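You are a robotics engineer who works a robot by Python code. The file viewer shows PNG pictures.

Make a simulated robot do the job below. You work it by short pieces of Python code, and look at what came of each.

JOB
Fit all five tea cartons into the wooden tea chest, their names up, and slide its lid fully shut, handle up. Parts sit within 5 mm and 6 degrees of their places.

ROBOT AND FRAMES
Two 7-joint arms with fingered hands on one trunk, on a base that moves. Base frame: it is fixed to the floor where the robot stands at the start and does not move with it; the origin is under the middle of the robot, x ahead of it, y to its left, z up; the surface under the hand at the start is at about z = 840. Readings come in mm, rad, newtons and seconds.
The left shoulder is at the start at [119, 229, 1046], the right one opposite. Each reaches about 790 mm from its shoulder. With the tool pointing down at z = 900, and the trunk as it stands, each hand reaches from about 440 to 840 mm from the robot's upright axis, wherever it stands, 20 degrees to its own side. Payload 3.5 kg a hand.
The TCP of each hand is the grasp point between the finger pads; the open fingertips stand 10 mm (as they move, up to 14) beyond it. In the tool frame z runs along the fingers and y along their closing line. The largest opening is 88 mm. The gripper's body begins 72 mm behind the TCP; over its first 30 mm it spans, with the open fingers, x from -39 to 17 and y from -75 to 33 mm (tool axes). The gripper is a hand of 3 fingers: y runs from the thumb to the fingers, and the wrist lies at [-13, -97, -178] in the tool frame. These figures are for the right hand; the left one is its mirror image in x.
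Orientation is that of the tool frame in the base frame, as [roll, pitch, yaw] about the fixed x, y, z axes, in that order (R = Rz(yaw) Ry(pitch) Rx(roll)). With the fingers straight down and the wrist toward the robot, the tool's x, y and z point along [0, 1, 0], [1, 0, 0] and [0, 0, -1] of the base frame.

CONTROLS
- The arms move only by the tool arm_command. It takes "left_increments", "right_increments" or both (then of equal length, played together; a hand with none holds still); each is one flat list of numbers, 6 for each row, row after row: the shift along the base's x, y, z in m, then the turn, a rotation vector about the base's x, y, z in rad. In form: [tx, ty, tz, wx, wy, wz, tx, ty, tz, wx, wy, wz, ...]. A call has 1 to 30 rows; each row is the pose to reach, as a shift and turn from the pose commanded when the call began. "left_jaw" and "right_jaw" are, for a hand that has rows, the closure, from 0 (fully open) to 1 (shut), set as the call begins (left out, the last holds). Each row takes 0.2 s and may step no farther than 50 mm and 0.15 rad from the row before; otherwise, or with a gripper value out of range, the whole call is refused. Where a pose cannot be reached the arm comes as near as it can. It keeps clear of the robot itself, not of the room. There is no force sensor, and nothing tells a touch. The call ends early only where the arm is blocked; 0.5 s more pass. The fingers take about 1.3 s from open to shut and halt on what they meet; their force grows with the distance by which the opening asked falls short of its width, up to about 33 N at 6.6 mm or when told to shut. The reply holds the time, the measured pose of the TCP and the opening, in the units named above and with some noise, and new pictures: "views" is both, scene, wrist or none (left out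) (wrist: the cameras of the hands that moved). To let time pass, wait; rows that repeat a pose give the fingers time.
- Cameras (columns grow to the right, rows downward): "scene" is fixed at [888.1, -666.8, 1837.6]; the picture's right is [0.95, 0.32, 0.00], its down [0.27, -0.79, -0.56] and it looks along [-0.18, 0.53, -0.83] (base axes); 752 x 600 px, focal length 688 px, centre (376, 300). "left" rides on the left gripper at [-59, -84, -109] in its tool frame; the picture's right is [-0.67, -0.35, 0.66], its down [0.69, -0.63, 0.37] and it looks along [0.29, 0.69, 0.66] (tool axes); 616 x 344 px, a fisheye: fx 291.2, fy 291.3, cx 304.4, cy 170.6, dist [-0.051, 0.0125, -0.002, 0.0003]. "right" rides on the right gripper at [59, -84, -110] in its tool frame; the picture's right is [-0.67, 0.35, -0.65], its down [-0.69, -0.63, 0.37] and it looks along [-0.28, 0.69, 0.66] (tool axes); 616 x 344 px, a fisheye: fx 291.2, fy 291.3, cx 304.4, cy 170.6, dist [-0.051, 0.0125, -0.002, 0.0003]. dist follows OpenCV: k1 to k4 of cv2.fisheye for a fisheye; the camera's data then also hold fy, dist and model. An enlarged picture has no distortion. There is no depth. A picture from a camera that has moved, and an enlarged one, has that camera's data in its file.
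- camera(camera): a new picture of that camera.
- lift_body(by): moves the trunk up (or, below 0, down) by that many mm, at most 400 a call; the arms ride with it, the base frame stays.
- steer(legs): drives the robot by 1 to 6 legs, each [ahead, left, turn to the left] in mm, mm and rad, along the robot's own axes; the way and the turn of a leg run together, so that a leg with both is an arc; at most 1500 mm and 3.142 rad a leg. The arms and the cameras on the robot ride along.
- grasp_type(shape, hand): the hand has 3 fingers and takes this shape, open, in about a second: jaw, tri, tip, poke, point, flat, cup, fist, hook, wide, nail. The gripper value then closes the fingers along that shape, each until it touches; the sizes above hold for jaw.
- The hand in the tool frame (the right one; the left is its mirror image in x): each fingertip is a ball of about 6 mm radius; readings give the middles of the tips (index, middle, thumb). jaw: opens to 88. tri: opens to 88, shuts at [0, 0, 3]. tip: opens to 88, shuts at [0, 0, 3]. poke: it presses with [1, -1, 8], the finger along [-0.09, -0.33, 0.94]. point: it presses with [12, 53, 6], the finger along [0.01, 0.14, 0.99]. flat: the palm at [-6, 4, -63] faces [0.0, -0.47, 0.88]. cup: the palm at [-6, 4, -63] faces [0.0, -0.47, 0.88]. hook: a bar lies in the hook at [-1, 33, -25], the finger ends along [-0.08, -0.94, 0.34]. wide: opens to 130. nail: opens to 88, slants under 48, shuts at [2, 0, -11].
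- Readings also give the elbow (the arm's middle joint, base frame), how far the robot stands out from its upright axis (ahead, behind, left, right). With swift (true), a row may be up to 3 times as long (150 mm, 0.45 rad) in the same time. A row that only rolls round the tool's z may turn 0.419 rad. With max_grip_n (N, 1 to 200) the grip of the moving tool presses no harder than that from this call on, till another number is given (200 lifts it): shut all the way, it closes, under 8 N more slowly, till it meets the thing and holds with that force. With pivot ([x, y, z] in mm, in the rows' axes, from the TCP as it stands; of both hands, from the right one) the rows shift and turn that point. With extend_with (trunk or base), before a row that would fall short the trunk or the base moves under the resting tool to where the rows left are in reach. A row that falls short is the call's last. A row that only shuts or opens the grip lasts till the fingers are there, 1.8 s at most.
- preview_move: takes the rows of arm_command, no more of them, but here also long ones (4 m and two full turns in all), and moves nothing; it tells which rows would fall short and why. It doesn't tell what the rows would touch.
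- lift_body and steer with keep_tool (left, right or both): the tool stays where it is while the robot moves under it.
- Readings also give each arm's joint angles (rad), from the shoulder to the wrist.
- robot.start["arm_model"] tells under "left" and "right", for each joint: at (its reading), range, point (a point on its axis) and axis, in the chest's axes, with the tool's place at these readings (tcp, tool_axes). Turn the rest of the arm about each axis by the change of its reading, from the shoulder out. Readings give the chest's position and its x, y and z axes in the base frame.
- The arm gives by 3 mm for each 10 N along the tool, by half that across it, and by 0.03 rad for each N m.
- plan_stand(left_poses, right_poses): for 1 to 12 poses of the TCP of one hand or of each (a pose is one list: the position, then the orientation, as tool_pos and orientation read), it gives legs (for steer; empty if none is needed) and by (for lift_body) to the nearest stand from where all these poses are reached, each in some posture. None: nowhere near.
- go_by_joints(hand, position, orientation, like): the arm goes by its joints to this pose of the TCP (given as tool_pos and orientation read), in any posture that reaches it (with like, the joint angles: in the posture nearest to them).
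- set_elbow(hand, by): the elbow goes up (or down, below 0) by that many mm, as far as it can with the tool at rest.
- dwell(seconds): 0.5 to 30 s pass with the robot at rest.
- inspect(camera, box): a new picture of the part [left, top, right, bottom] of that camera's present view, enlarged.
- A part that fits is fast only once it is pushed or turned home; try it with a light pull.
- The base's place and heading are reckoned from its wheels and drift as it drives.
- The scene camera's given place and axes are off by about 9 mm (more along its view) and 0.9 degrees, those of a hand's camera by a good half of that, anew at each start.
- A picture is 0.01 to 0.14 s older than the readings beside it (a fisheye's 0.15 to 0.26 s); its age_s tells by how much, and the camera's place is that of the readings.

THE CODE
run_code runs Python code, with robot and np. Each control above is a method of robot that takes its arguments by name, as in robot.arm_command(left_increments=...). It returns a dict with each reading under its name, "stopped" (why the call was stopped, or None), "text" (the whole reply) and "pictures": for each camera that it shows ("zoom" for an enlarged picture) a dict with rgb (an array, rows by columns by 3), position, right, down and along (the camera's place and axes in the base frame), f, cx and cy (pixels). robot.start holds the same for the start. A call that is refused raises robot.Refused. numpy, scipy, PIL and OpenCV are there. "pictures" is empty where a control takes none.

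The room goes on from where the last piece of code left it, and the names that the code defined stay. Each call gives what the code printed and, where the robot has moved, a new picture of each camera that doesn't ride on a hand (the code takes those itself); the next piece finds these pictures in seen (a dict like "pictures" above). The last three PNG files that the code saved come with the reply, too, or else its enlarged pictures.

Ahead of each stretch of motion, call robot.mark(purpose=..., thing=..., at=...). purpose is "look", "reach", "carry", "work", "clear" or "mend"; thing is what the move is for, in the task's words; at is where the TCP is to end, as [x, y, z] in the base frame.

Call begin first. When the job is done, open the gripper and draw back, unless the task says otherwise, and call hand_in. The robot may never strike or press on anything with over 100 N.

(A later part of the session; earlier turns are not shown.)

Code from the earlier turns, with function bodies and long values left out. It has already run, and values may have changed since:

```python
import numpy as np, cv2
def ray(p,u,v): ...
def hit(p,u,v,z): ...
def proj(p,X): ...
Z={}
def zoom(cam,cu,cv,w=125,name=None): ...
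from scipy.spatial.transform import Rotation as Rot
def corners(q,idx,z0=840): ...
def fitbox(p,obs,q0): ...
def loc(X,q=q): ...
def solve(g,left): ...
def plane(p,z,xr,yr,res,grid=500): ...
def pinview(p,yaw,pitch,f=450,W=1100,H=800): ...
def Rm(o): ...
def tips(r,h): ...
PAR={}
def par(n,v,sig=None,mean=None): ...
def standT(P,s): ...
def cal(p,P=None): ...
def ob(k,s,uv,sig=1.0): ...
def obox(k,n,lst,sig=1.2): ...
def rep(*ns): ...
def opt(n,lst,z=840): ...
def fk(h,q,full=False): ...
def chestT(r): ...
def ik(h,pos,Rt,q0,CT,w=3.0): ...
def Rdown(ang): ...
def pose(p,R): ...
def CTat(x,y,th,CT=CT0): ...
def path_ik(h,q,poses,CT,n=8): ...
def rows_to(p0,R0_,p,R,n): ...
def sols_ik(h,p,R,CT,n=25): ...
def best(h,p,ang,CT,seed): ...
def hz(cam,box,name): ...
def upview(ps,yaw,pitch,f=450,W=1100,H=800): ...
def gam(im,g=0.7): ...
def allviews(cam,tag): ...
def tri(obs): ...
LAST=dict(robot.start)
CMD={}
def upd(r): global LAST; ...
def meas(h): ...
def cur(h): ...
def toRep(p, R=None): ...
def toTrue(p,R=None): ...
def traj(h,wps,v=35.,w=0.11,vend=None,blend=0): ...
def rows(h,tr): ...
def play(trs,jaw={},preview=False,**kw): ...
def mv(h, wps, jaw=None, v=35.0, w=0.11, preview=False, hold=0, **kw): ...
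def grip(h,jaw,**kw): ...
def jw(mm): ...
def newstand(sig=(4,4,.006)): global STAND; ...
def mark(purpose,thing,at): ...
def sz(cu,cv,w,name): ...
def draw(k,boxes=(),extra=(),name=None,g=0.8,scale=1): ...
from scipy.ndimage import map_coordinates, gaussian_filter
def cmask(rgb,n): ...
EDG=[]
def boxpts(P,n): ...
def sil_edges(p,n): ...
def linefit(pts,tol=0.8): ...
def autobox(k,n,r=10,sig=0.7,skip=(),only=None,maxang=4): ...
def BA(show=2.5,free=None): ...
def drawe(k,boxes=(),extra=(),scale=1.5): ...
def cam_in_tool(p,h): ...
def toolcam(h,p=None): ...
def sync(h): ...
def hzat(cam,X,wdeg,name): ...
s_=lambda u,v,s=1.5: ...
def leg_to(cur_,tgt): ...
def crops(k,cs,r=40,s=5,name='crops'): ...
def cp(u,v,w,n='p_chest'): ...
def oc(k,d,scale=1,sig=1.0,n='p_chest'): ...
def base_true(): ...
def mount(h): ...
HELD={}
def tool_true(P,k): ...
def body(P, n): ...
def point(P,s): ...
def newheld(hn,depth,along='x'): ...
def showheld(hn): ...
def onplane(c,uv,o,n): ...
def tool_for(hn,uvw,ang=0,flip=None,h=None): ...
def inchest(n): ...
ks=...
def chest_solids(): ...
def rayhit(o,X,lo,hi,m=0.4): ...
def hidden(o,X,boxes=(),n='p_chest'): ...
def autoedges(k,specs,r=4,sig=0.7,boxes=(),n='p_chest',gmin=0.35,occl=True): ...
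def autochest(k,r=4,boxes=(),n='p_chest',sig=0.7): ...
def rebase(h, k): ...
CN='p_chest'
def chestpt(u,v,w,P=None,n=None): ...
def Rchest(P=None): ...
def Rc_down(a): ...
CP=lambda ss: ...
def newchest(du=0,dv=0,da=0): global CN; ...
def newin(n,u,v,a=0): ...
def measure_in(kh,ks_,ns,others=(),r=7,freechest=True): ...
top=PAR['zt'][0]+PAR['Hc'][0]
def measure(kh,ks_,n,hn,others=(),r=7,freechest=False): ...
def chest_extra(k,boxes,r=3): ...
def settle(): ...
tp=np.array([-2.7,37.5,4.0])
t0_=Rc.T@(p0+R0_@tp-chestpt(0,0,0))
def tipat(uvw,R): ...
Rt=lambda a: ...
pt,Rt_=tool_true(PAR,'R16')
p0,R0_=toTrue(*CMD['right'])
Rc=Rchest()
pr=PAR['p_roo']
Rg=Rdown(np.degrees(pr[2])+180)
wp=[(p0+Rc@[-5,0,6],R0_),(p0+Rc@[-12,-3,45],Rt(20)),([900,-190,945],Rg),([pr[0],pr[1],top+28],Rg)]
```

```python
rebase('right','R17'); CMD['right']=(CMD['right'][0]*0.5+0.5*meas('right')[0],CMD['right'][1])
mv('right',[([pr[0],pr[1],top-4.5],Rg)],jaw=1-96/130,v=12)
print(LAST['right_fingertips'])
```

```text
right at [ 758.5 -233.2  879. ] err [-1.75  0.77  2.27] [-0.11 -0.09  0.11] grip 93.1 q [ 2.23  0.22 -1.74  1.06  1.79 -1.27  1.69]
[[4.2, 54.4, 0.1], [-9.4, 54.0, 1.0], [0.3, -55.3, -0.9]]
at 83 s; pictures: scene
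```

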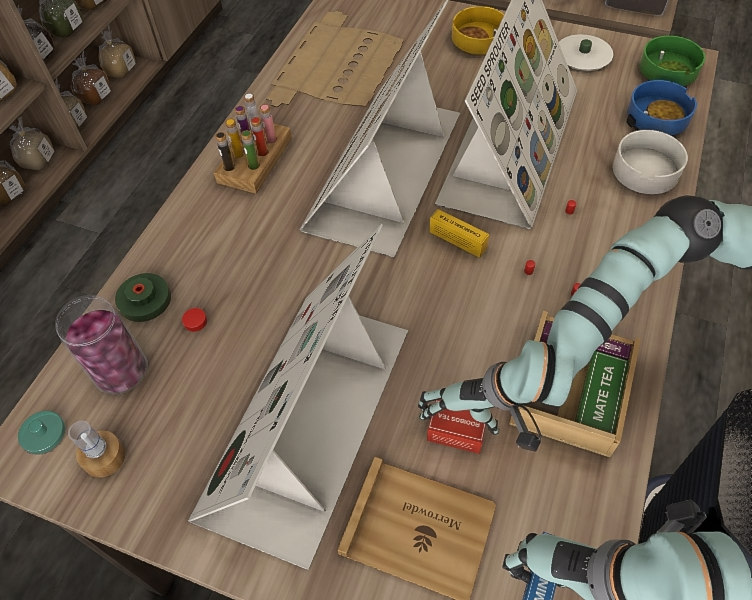

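```python
pc=toolcam('right'); print(pc[0],meas('right')[0],CMD['right'][0])
CMD['right']=((pc[0]+meas('right')[0]+CMD['right'][0])/3,CMD['right'][1])
mv('right',[([pr[0],pr[1],top-4.8],Rg)],v=3)
grip('right',1.0,max_grip_n=14); print(LAST['right_fingertips'])
hzat('right',[pr[0],pr[1],868],62,'R18'); newheld('h_roo',4.5,'y'); HELD['roo#a']=('R18','h_roo')
sz(458,420,125,'S18')
for rr in (9,4):
    autobox('R18','roo#a',r=rr); autobox('S18','roo#a',r=rr); BA(free=['h_roo',Z['R18']['pose']])
showheld('h_roo'); drawe('R18',['roo#a']); drawe('S18',['roo#a'],scale=1.2); print(body(PAR,'roo#a'))
```

```text
[ 761.25 -233.21  877.46] [ 758.5 -233.2  879. ] [ 760.25 -233.97  876.73]
right at [ 761.7 -235.3  876.1] err [ 1.45 -1.33 -0.33] [ 0.06 -0.21 -0.01] grip 93.1 q [ 2.23  0.22 -1.74  1.06  1.79 -1.27  1.69]
right at [ 760.5 -235.2  875.8] err [ 0.25 -1.23 -0.63] [-0.   -0.09 -0.01] grip 79.2 q [ 2.23  0.22 -1.74  1.06  1.79 -1.27  1.69]
[[5.5, 46.3, 3.4], [-8.7, 44.9, 2.5], [0.0, -50.9, 0.5]]
right centre 288 220
rms 0.92 n 7
rms 0.87 n 8
h_roo [-2.46 -1.16 -2.96] [ 1.03  0.84 -0.24] +- [0.33 0.21 0.3 ] [0.39 0.54 0.3 ]
(array([ 850.42, -222.46,  879.9 ]), array([[-1.  ,  0.05, -0.02],
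       [-0.05, -1.  ,  0.01],
       [-0.02,  0.01,  1.  ]]))
at 85 s; pictures: scene, R18.png, S18.png
```

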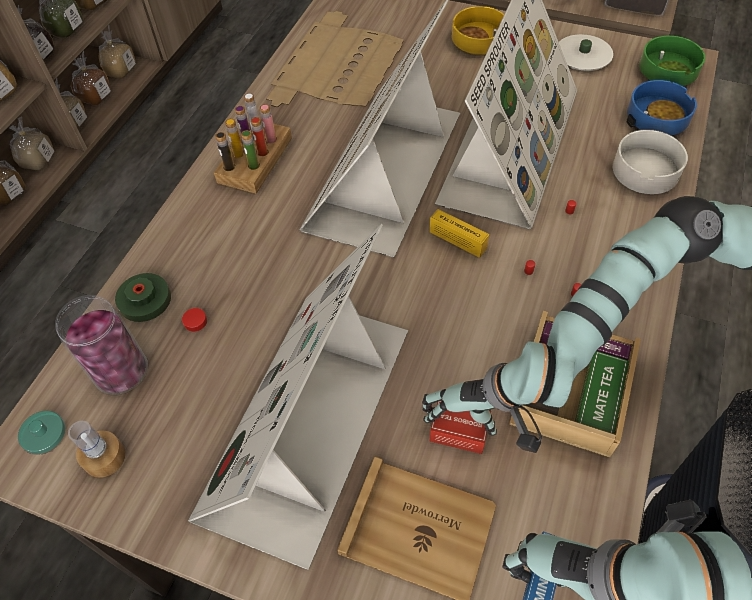

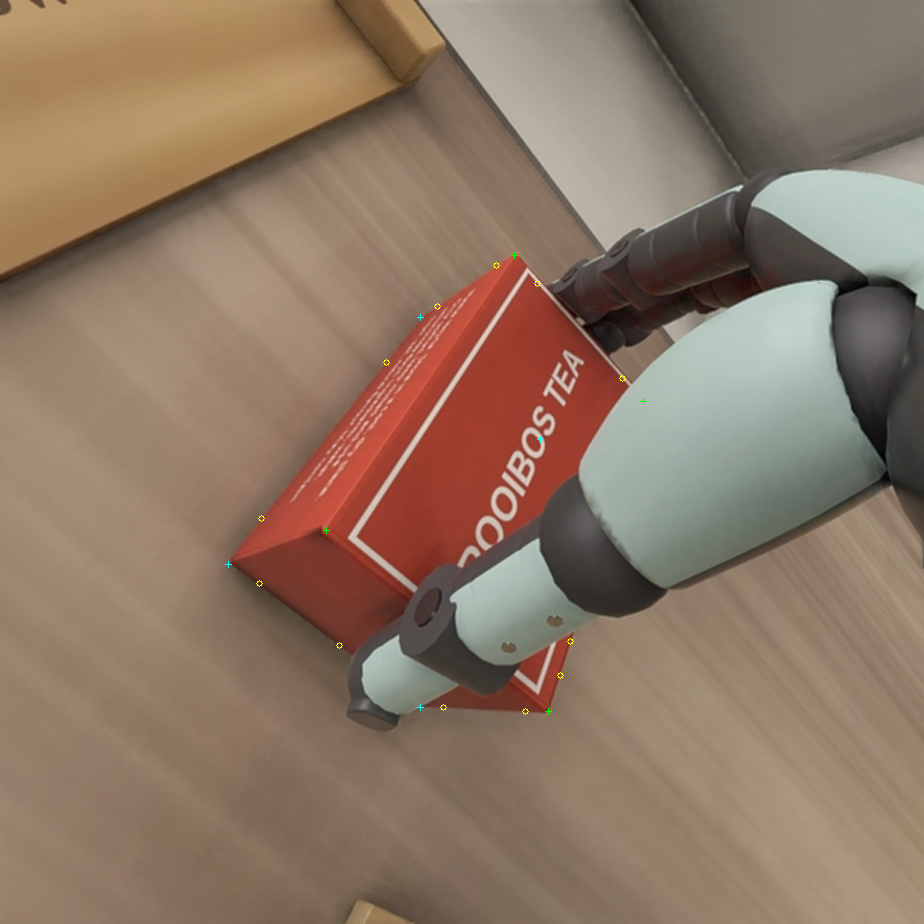

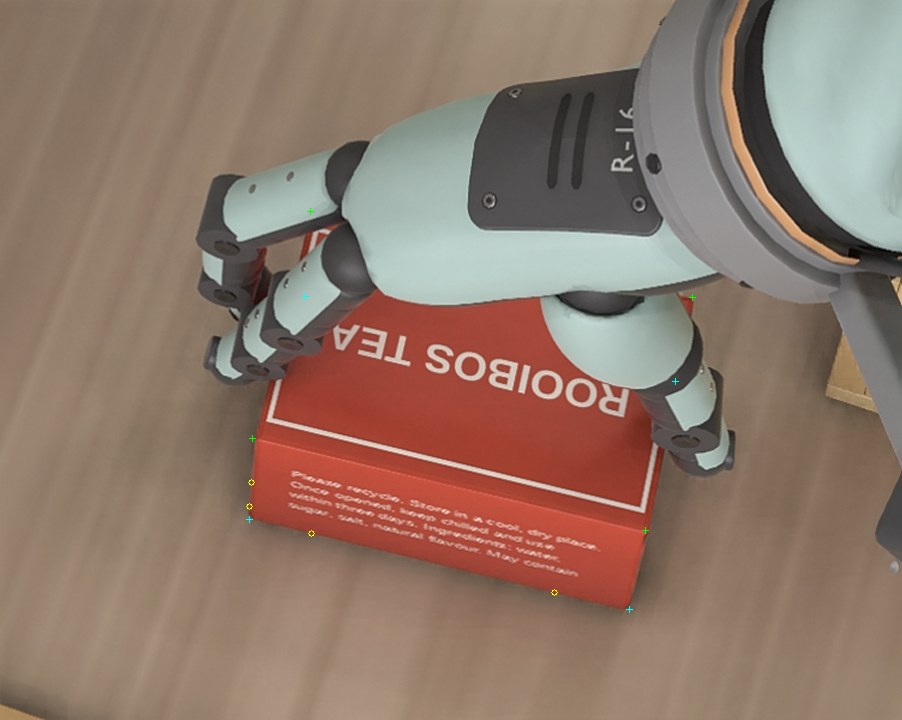

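```python
mark('carry','rooibos tea carton',chestpt(-42,-15,57))
mv('right',[([pr[0],pr[1],top+20],Rg)],v=9,hold=1); print(LAST['right_fingertips'])
hzat('right',[pr[0],pr[1],893],62,'R19'); newheld('h_roo2',4.5,'y'); PAR['h_roo2']=PAR['h_roo'].copy(); HELD['roo#b']=('R19','h_roo2')
sz(458,415,125,'S19')
for rr in (9,4):
    autobox('R19','roo#b',r=rr); autobox('S19','roo#b',r=rr); BA(free=['h_roo2',Z['R19']['pose']])
showheld('h_roo2'); drawe('R19',['roo#b']); drawe('S19',['roo#b'],scale=1.2); print(body(PAR,'roo#b'))
```

```text
right at [ 760.1 -235.6  901. ] err [-0.15 -1.63 -0.23] [ 0.06 -0.15  0.11] grip 77.6 q [ 2.28  0.23 -1.74  1.05  1.86 -1.29  1.66]
[[4.6, 43.7, 4.1], [-8.3, 43.7, 3.2], [-0.3, -47.4, 1.2]]
right centre 284 217
rms 1.26 n 8
rms 1.25 n 8
h_roo2 [-2.63  0.01 -1.88] [0.78 1.81 0.01] +- [0.33 0.22 0.3 ] [0.38 0.55 0.26]
(array([ 849.4 , -219.75,  903.86]), array([[-1.  ,  0.05, -0.02],
       [-0.05, -1.  ,  0.03],
       [-0.02,  0.03,  1.  ]]))
at 86 s; pictures: scene, R19.png, S19.png
```

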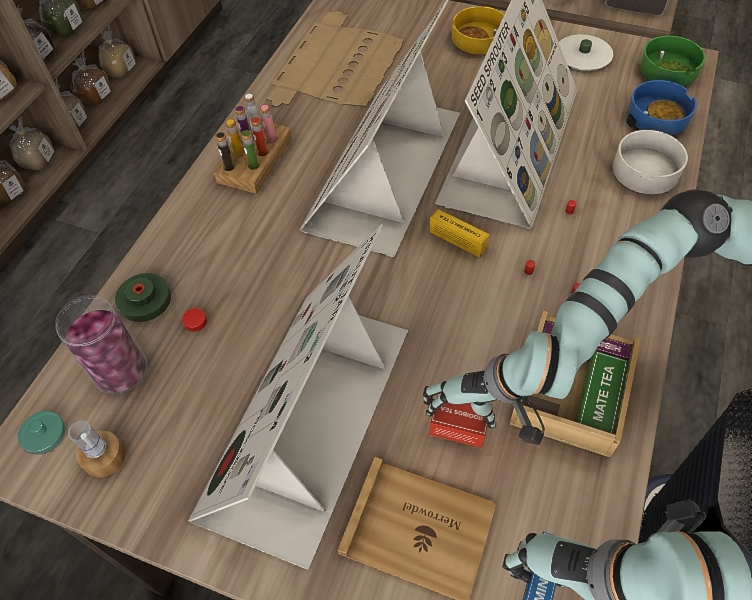

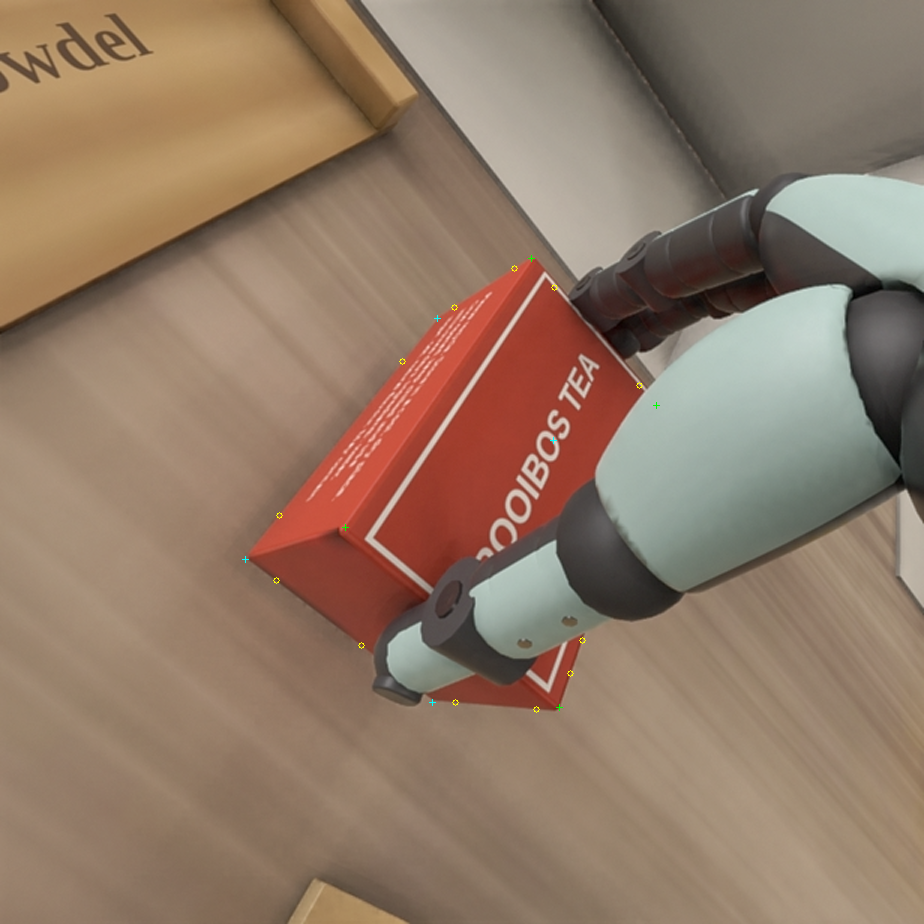

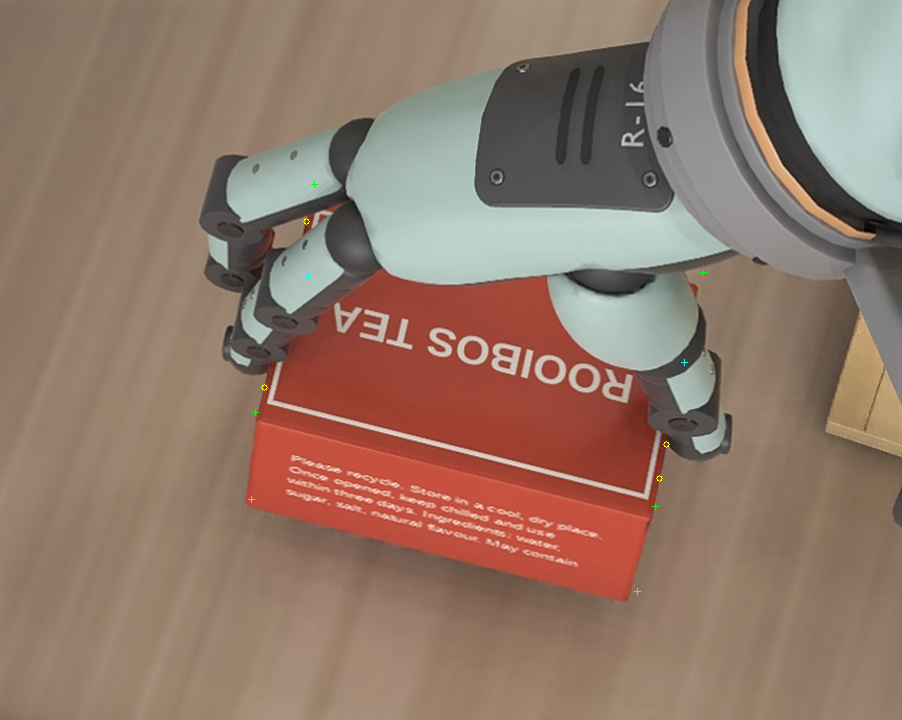

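```python
p,R=tool_for('h_roo2',(-39.5,-10,109),-90); print(p,R[:,1])
wp=[([pr[0]+8,pr[1]+6,948],Rdown(195)),(p+[-18,-18,8],Rdown(250)),(p,R)]
mv('right',wp,preview=True)
mv('right',wp,v=[16,22,10],w=0.09,hold=2); print(LAST['right_fingertips'])
hzat('right',chestpt(-20,0,70),66,'R20'); sz(555,375,150,'S20'); newheld('h_roo3',2,'y'); PAR['h_roo3']=PAR['h_roo2'].copy(); HELD['roo#c']=('R20','h_roo3')
measure('R20',['S20'],'roo#c','h_roo3',['hib#1#in','mate#1#in'],r=10); drawe('R20',['roo#c'],extra=CP(ks)); drawe('S20',['roo#c'],extra=CP(ks),scale=1.3)
```

```text
[ 967.55 -107.12  947.22] [-0.04 -1.    0.01]
15 rows: every row is in reach
right fingertips at the last pose, as now bent (base frame): [[887.0, -169.0, 943.0], [873.0, -167.0, 945.0], [892.0, -78.0, 944.0]]
right at [ 888.4 -124.7  947. ] err [ 1.68 -0.72 -0.22] [ 0.1  -0.16 -0.24] grip 78.7 q [ 1.9   0.87 -1.18  1.71  2.27 -1.24  0.  ]
[[5.4, 44.6, 3.8], [-8.4, 44.1, 4.6], [1.1, -46.8, 2.0]]
right centre 226 226
rms 1.43 n 18
rms 1.46 n 18
  big S20 [('roo#c', (1, -1, 0)), ('roo#c', (1, 1, 0))] [-4.   -4.21]
h_roo3 [-1.65 -0.9  -2.26] [0.16 1.59 0.42] +- [0.18 0.23 0.26] [0.43 0.29 0.14]
pose err [0.09 0.1  0.34] [-0.25  0.04  0.04]
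roo#c top middle uvw [-36.62 -10.2  109.91] rpy [ -0.04  -0.78 -90.5 ]
at 90 s; pictures: scene, R20.png, S20.png
```

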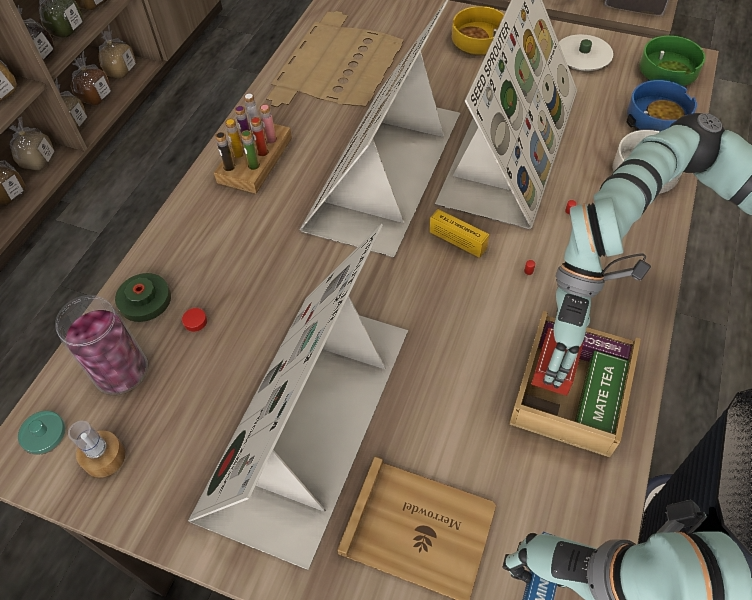

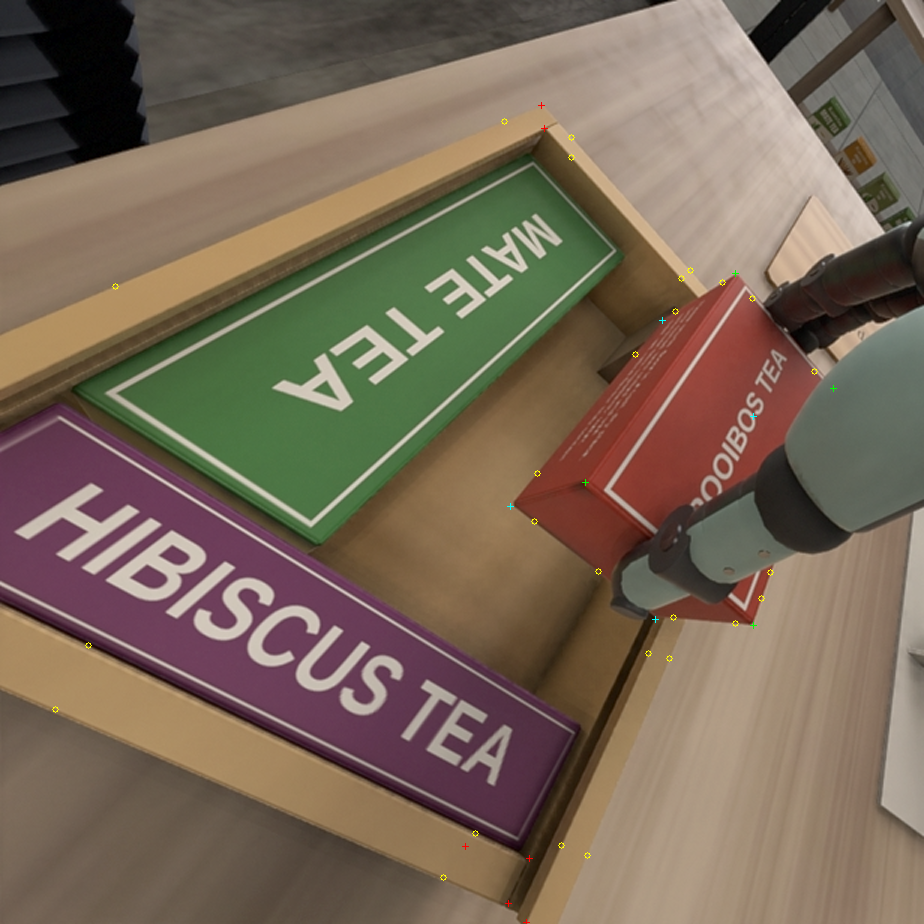

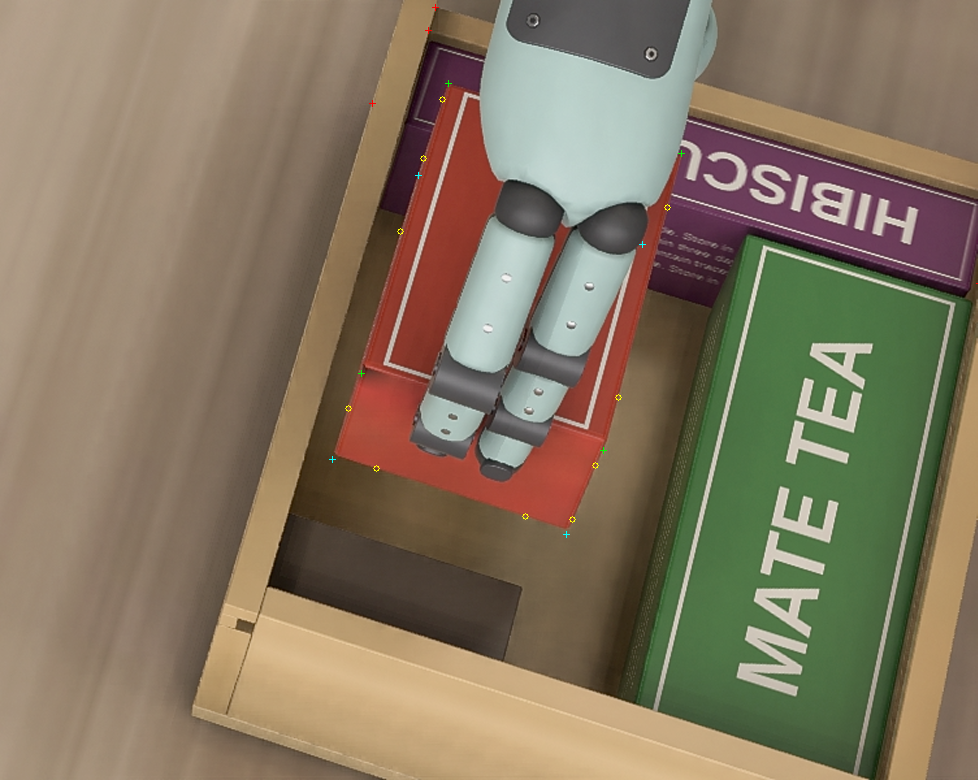

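```python
rebase('right','R20')
wp=[tool_for('h_roo3',x,-90) for x in ((-39.5,-10,100),(-39.5,-11,82),(-41.8,-14,70),(-41.8,-14,61.5))]
mv('right',wp,v=[9,12,9,5],w=0.03,hold=2)
hzat('right',chestpt(-30,0,50),66,'R21'); sz(555,380,150,'S21'); newheld('h_roo4',2,'y'); PAR['h_roo4']=PAR['h_roo3'].copy(); HELD['roo#d']=('R21','h_roo4')
measure('R21',['S21'],'roo#d','h_roo4',['hib#1#in','mate#1#in'],r=7); drawe('R21',['roo#d'],extra=CP(ks)); drawe('S21',['roo#d'],extra=CP(ks),scale=1.3)
```

```text
right at [ 881.2 -127.8  899.7] err [-1.77  0.71  0.32] [ 0.03  0.24 -0.08] grip 78.9 q [ 1.83  0.84 -1.23  1.71  2.18 -1.16 -0.05]
right centre 257 224
rms 0.49 n 13
rms 0.51 n 15
h_roo4 [-1.75 -2.91 -2.64] [-0.13  2.15 -0.05] +- [0.16 1.07 0.42] [0.73 0.31 0.18]
pose err [0.49 0.05 0.53] [-0.17 -0.04  0.1 ]
roo#d top middle uvw [-42.47 -11.8   62.31] rpy [  0.35  -0.42 -89.48]
at 92 s; pictures: scene, R21.png, S21.png
```

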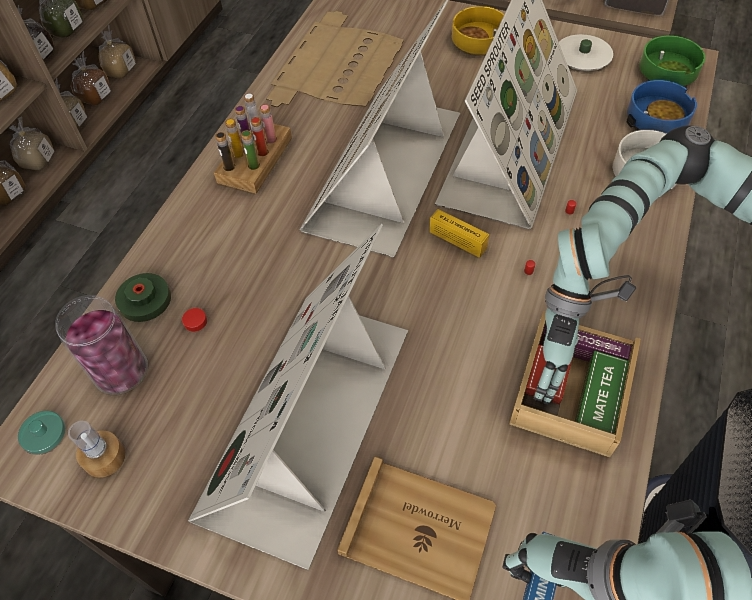

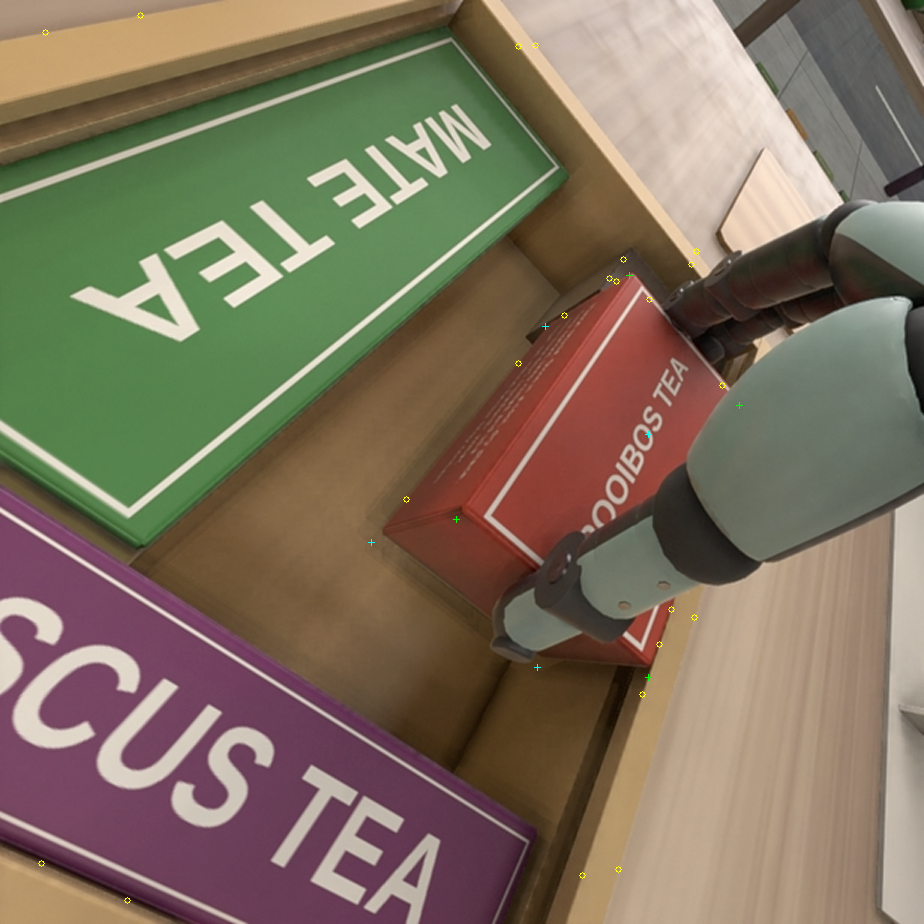

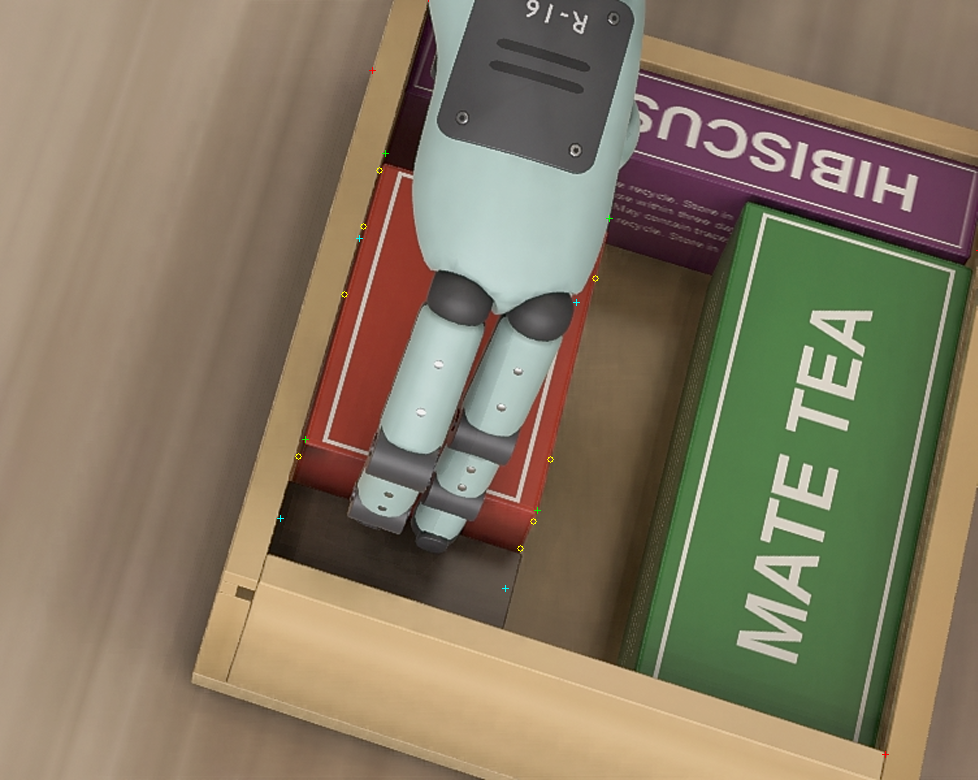

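```python
def bd(n,i,j):
    def f(P):
        o,R=body(P,n); L,W=P['b_'+n.split('#')[0]]; return o+R@np.array([i*L/2,j*W/2,0])
    return ('fn',f,'%s frame %d %d'%(n,i,j))
def autoframe(k,n,r=6,sig=0.5,dark=False):
    p=cal(Z[k]); rgb=p['rgb']; Hh,Ww=rgb.shape[:2]; M=cv2.dilate(cmask(rgb,n),np.ones((3,3)))
    wht=gaussian_filter(rgb.astype(float).min(2) if not dark else -rgb.astype(float)[...,0],0.8)
    EDG[:]=[e for e in EDG if not(e[0]==k and e[1][0]=='fn' and e[1][2].startswith(n+' frame'))]
    cs=[(1,1),(1,-1),(-1,-1),(-1,1)]; ts=np.arange(-r-5,r+5.01,.25); cen=proj(p,body(PAR,n)[0])[0]; got=0
    for a,b in zip(cs,cs[1:]+cs[:1]):
        sa,sb=bd(n,*a),bd(n,*b); ua,ub=proj(p,[point(PAR,sa),point(PAR,sb)]); L=np.linalg.norm(ub-ua); t=(ub-ua)/L; nn=np.array([-t[1],t[0]]); nn*=np.sign(nn@(ua-cen)); pts=[]
        for s in np.linspace(.07,.93,int(np.clip(L/4,10,50))):
            c=ua+(ub-ua)*s; xy=c+ts[:,None]*nn
            if xy.min()<2 or xy[:,0].max()>Ww-3 or xy[:,1].max()>Hh-3: continue
            g=map_coordinates(wht,[xy[:,1],xy[:,0]],order=1); m=map_coordinates(M,[xy[:,1],xy[:,0]],order=1)
            rid=np.minimum(g[20:-20]-g[:-40],g[20:-20]-g[40:]); i=20+np.argmax(rid)
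            if rid.max()<18 or m[i-20]<.5: continue
            w=np.clip(g[i-16:i+17]-(g[i]-.6*rid.max()),0,None); pts.append(c+nn*(ts[i-16:i+17]@w/w.sum()))
        f=linefit(pts,.6) if len(pts)>=5 else None
        if f is not None and np.linalg.norm(f[0][1]-f[0][0])>10: EDG.append((k,sa,sb,f[0],sig)); got+=1
    return got
par('b_roo',[77.5,48.5]); par('b_mate',[132,48]); par('b_hib',[135,23]); par('b_mint',[79,23]); par('b_cham',[107,23])
for rr in (7,4):
    print([autoframe(k,n,rr,dark=n=='cham') for k,n in (('roo','roo'),('R17','roo'),('mate','mate'),('R11','mate'),('near','hib'),('L1','hib'),('near','mint'),('L1','mint'),('cham','cham'))])
    BA(free=['b_roo','b_mate','b_hib','b_mint','b_cham'],show=3)
rep('b_roo','b_mate','b_hib','b_mint','b_cham')
EDG[:]=[e for e in EDG if not(e[1][0]=='box' and e[1][1]=='roo#d' and e[0]=='R21' and e[1][2][2]==1 and e[2][2][2]==1)]
for rr in (10,4):
    print(autoframe('R21','roo#d',rr),autoframe('S21','roo#d',rr)); BA(free=['h_roo4',Z['R21']['pose']],show=3)
showheld('h_roo4'); inchest('roo#d'); drawe('R21',['roo#d']); drawe('S21',['roo#d'],scale=1.3)
```

```text
[4, 4, 4, 4, 4, 3, 4, 4, 3]
rms 2.45 n 34
  big roo ['roo frame 1 -1', 'roo frame -1 -1'] [0.99 1.77]
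  big roo ['roo frame -1 1', 'roo frame 1 1'] [-1.74 -1.51]
  big R17 ['roo frame 1 1', 'roo frame 1 -1'] [2.64 3.11]
  big R17 ['roo frame -1 -1', 'roo frame -1 1'] [-2.37 -2.04]
  big R17 ['roo frame -1 1', 'roo frame 1 1'] [-1.51 -1.65]
  big mate ['mate frame 1 1', 'mate frame 1 -1'] [-1.53 -1.08]
  big mate ['mate frame -1 -1', 'mate frame -1 1'] [1.54 1.43]
  big R11 ['mate frame 1 1', 'mate frame 1 -1'] [-2.52 -2.61]
  big near ['mint frame 1 -1', 'mint frame -1 -1'] [1.01 2.01]
  big near ['mint frame -1 1', 'mint frame 1 1'] [-2.01 -1.34]
[4, 4, 4, 4, 4, 3, 4, 4, 3]
rms 2.44 n 34
  big roo ['roo frame 1 -1', 'roo frame -1 -1'] [0.99 1.77]
  big roo ['roo frame -1 1', 'roo frame 1 1'] [-1.74 -1.5 ]
  big R17 ['roo frame 1 1', 'roo frame 1 -1'] [2.64 3.09]
  big R17 ['roo frame -1 -1', 'roo frame -1 1'] [-2.38 -2.04]
  big R17 ['roo frame -1 1', 'roo frame 1 1'] [-1.51 -1.65]
  big mate ['mate frame 1 1', 'mate frame 1 -1'] [-1.52 -1.09]
  big mate ['mate frame -1 -1', 'mate frame -1 1'] [1.54 1.44]
  big R11 ['mate frame 1 1', 'mate frame 1 -1'] [-2.53 -2.61]
  big near ['mint frame 1 -1', 'mint frame -1 -1'] [1.   2.02]
  big near ['mint frame -1 1', 'mint frame 1 1'] [-2.01 -1.37]
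b_roo [78.8  45.23] +- [0.12 0.15]
b_mate [132.82  45.34] +- [0.14 0.12]
b_hib [133.16  22.43] +- [0.18 0.18]
b_mint [79.44 22.4 ] +- [0.17 0.19]
b_cham [106.25  21.82] +- [0.18 0.27]
4 3
rms 0.66 n 20
3 3
rms 0.64 n 19
h_roo4 [-1.8  -1.41 -3.68] [-0.23  1.95  0.25] +- [0.09 0.14 0.23] [0.29 0.21 0.12]
roo#d top middle uvw [-42.55 -13.29  63.32] rpy [  0.22  -0.56 -89.74]
at 92 s; pictures: R21.png, S21.png
```

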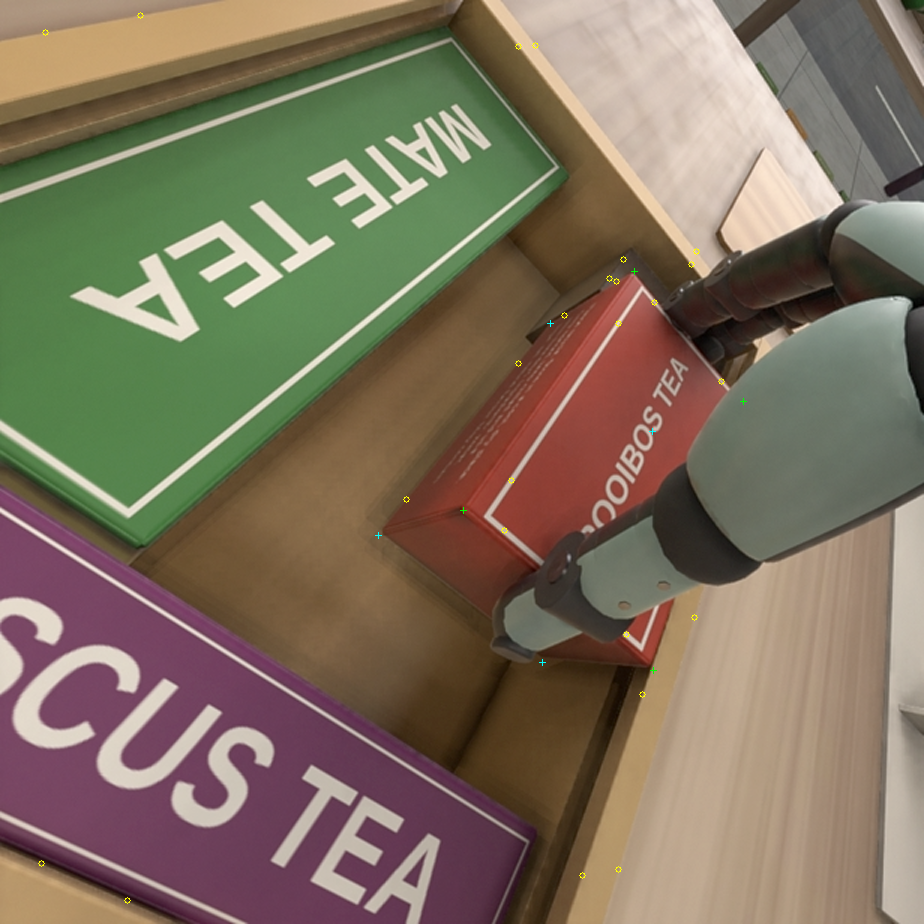

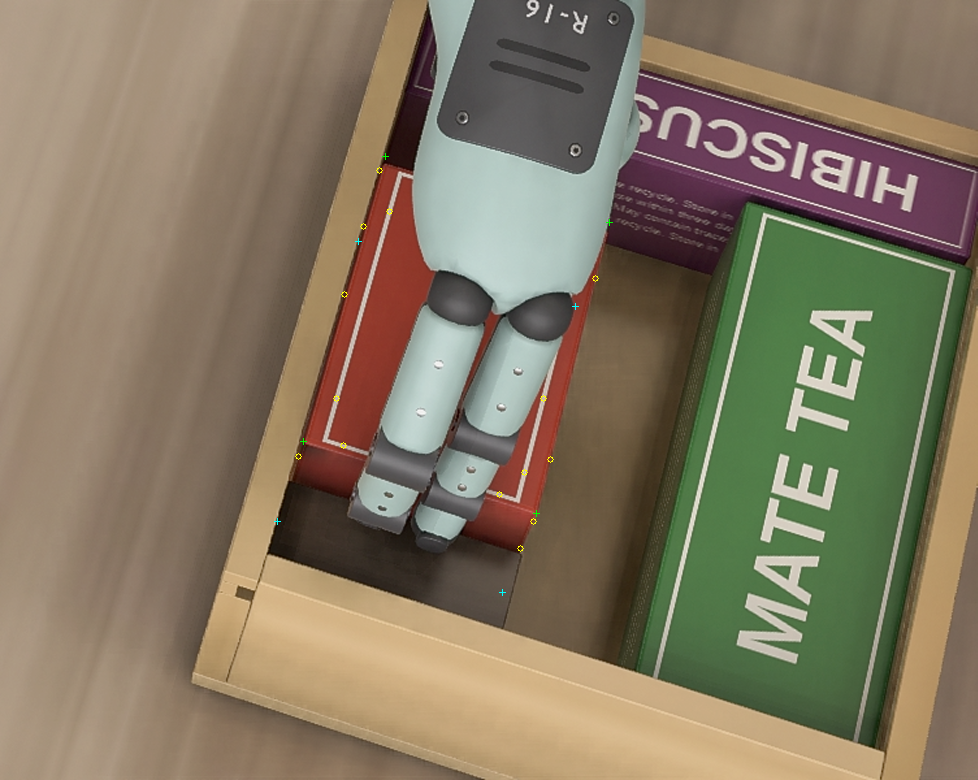

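```python
rebase('right','R21'); p0,R0_=toTrue(*CMD['right']); Rc=Rchest()
mv('right',[(p0+Rc@[0,-1.7,-1.6],R0_)],v=3)
grip('right',1-91/130); print(LAST['right_fingertips'])
settle()
hzat('right',chestpt(-30,0,50),66,'R22'); sz(560,380,150,'S22'); newin('roo#in',-42.5,-15,90)
par('dzf',[0.7],[0.6])
def bd(n,i,j):
    def f(P):
        o,R=body(P,n); L,W=P['b_'+n.split('#')[0]]; return o+R@np.array([i*L/2,j*W/2,P['dzf'][0]])
    return ('fn',f,'%s frame %d %d'%(n,i,j))
for k,n in (('roo','roo'),('R17','roo'),('mate','mate'),('R11','mate'),('near','hib'),('L1','hib'),('near','mint'),('L1','mint'),('cham','cham')): autoframe(k,n,4,dark=n=='cham')
BA(free=['b_roo','b_mate','b_hib','b_mint','b_cham','dzf'],show=4); rep('dzf','b_roo','b_mate')
def measure_fr(ks_,ns,others=(),r=8,freechest=False):
    fr=['p_'+n for n in ns]+[Z[k]['pose'] for k in ks_ if 'pose' in Z[k]]+([CN] if freechest else [])
    for rr in (r,4):
        for k in ks_:
            for n in ns: autoframe(k,n,rr,dark=n.startswith('cham'))
            autochest(k,min(rr-1,5),list(ns)+list(others),n=CN)
        BA(show=4,free=list(dict.fromkeys(fr)))
    return [inchest(n) for n in ns]
newin('mate#2#in',43,-13.8,90); newin('hib#2#in',0,71)
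measure_fr(['R22','S22'],['roo#in','mate#2#in','hib#2#in']); drawe('R22',['roo#in']); drawe('S22',['roo#in'],scale=1.3)
```

```text
right at [ 881.2 -128.9  897.3] err [-0.97  1.05 -0.88] [ 0.09  0.21 -0.16] grip 78.6 q [ 1.82  0.84 -1.23  1.71  2.17 -1.16 -0.05]
right at [ 882.2 -129.7  897.3] err [ 0.03  0.25 -0.88] [ 0.08  0.09 -0.16] grip 90.1 q [ 1.82  0.83 -1.24  1.71  2.17 -1.16 -0.05]
[[5.1, 47.4, 3.2], [-9.5, 52.3, 2.4], [0.1, -52.0, 0.2]]
right centre 258 225
rms 1.24 n 40
  big R17 ['roo frame 1 1', 'roo frame 1 -1'] [1.67 2.08]
  big near ['hib frame 1 1', 'hib frame 1 -1'] [-2.35 -0.86]
dzf [0.75] +- [0.05]
b_roo [78.7  45.29] +- [0.09 0.09]
b_mate [132.71  45.37] +- [0.12 0.12]
rms 0.77 n 25
rms 0.75 n 26
roo#in top middle uvw [-42.33 -14.59  47.1 ] rpy [ 0.   0.  90.7]
mate#2#in top middle uvw [ 43.17 -13.77  47.1 ] rpy [ 0.  0. 90.]
hib#2#in top middle uvw [-0.7  71.06 47.1 ] rpy [ 0.    0.   -0.09]
at 95 s; pictures: scene, R22.png, S22.png
```

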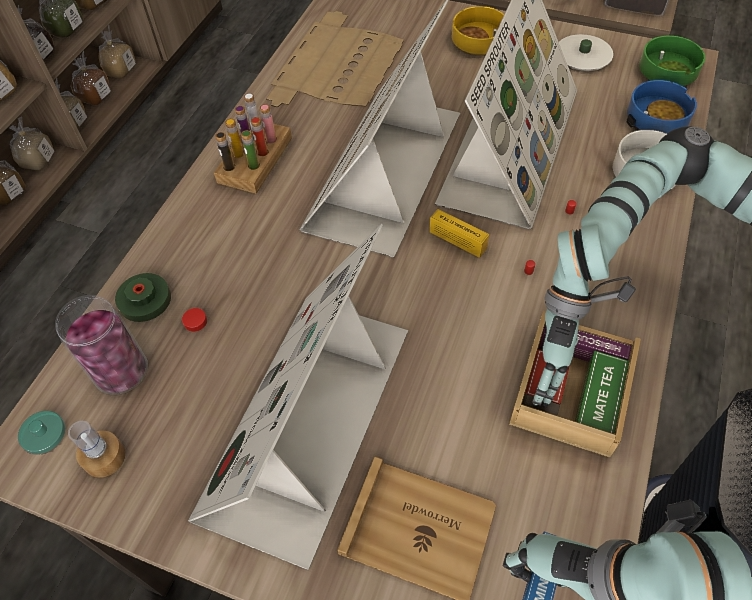

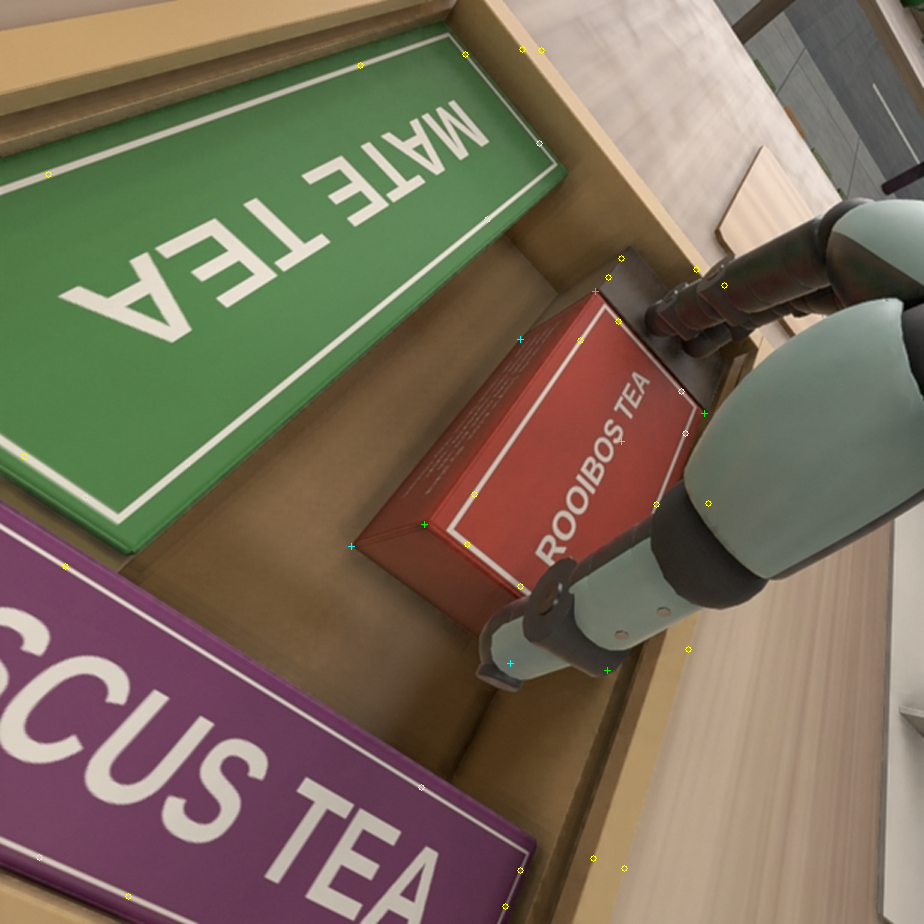

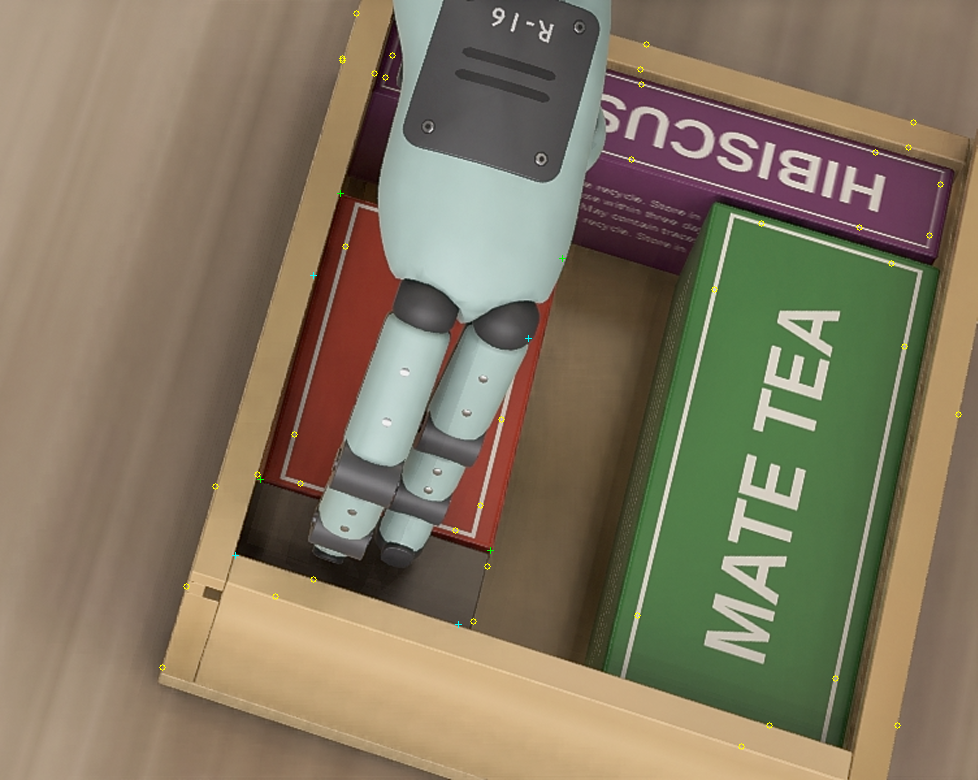

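```python
rebase('right','R22'); p0,R0_=toTrue(*CMD['right'])
mark('clear','rooibos tea carton',[1015,180,985])
wp=[(p0+[0,0,45],R0_),([985,-30,970],Rdown(268)),([1015,180,985],Rdown(265))]
mv('right',wp,preview=True); mv('right',wp,v=[20,35,40])
CMD['left']=((toolcam('left')[0]+meas('left')[0])/2,toolcam('left')[1])
hzat('left',toTrue(meas('left')[0])[0]+[0,0,-14],50,'L9'); newheld('h_mint2',3); PAR['h_mint2']=PAR['h_mint'].copy(); HELD['mint#b']=('L9','h_mint2')
for rr in (8,4): autobox('L9','mint#b',r=rr); autoframe('L9','mint#b',rr); BA(free=['h_mint2'],show=4)
showheld('h_mint2'); print(LAST['left_fingertips'])
p,R=tool_for('h_mint2',(-27,42.6,109),180); print(p,R[:,1])
mark('carry','mint tea carton',p-[0,0,49])
wp=[([975,-200,1010],Rdown(120)),(p+[0,-20,22],R),(p,R)]
mv('left',wp,preview=True)
```

```text
11 rows: every row is in reach
right fingertips at the last pose, as now bent (base frame): [[947.0, 114.0, 981.0], [931.0, 111.0, 982.0], [956.0, 212.0, 984.0]]
right at [947.8 161.  984.4] err [-1.99  0.88 -0.6 ] [0.22 0.08 0.11] grip 91.3 q [ 1.64  1.65 -1.01  1.83  2.85 -1.62 -0.44]
left centre 313 235
rms 0.57 n 7
rms 0.8 n 8
h_mint2 [-1.11 -2.22 -2.3 ] [ 0.77  1.43 -1.65] +- [0.11 0.22 0.3 ] [0.29 0.21 0.22]
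[[-4.8, 14.2, 3.8], [8.9, 13.7, 3.4], [0.0, -18.9, 3.1]]
[978.97 -52.68 946.89] [0.07 1.   0.01]
17 rows: every row is in reach
left fingertips at the last pose, as now bent (base frame): [[907.0, -57.0, 943.0], [893.0, -55.0, 943.0], [899.0, -89.0, 943.0]]
at 98 s; pictures: scene, 290_zoom.png
```

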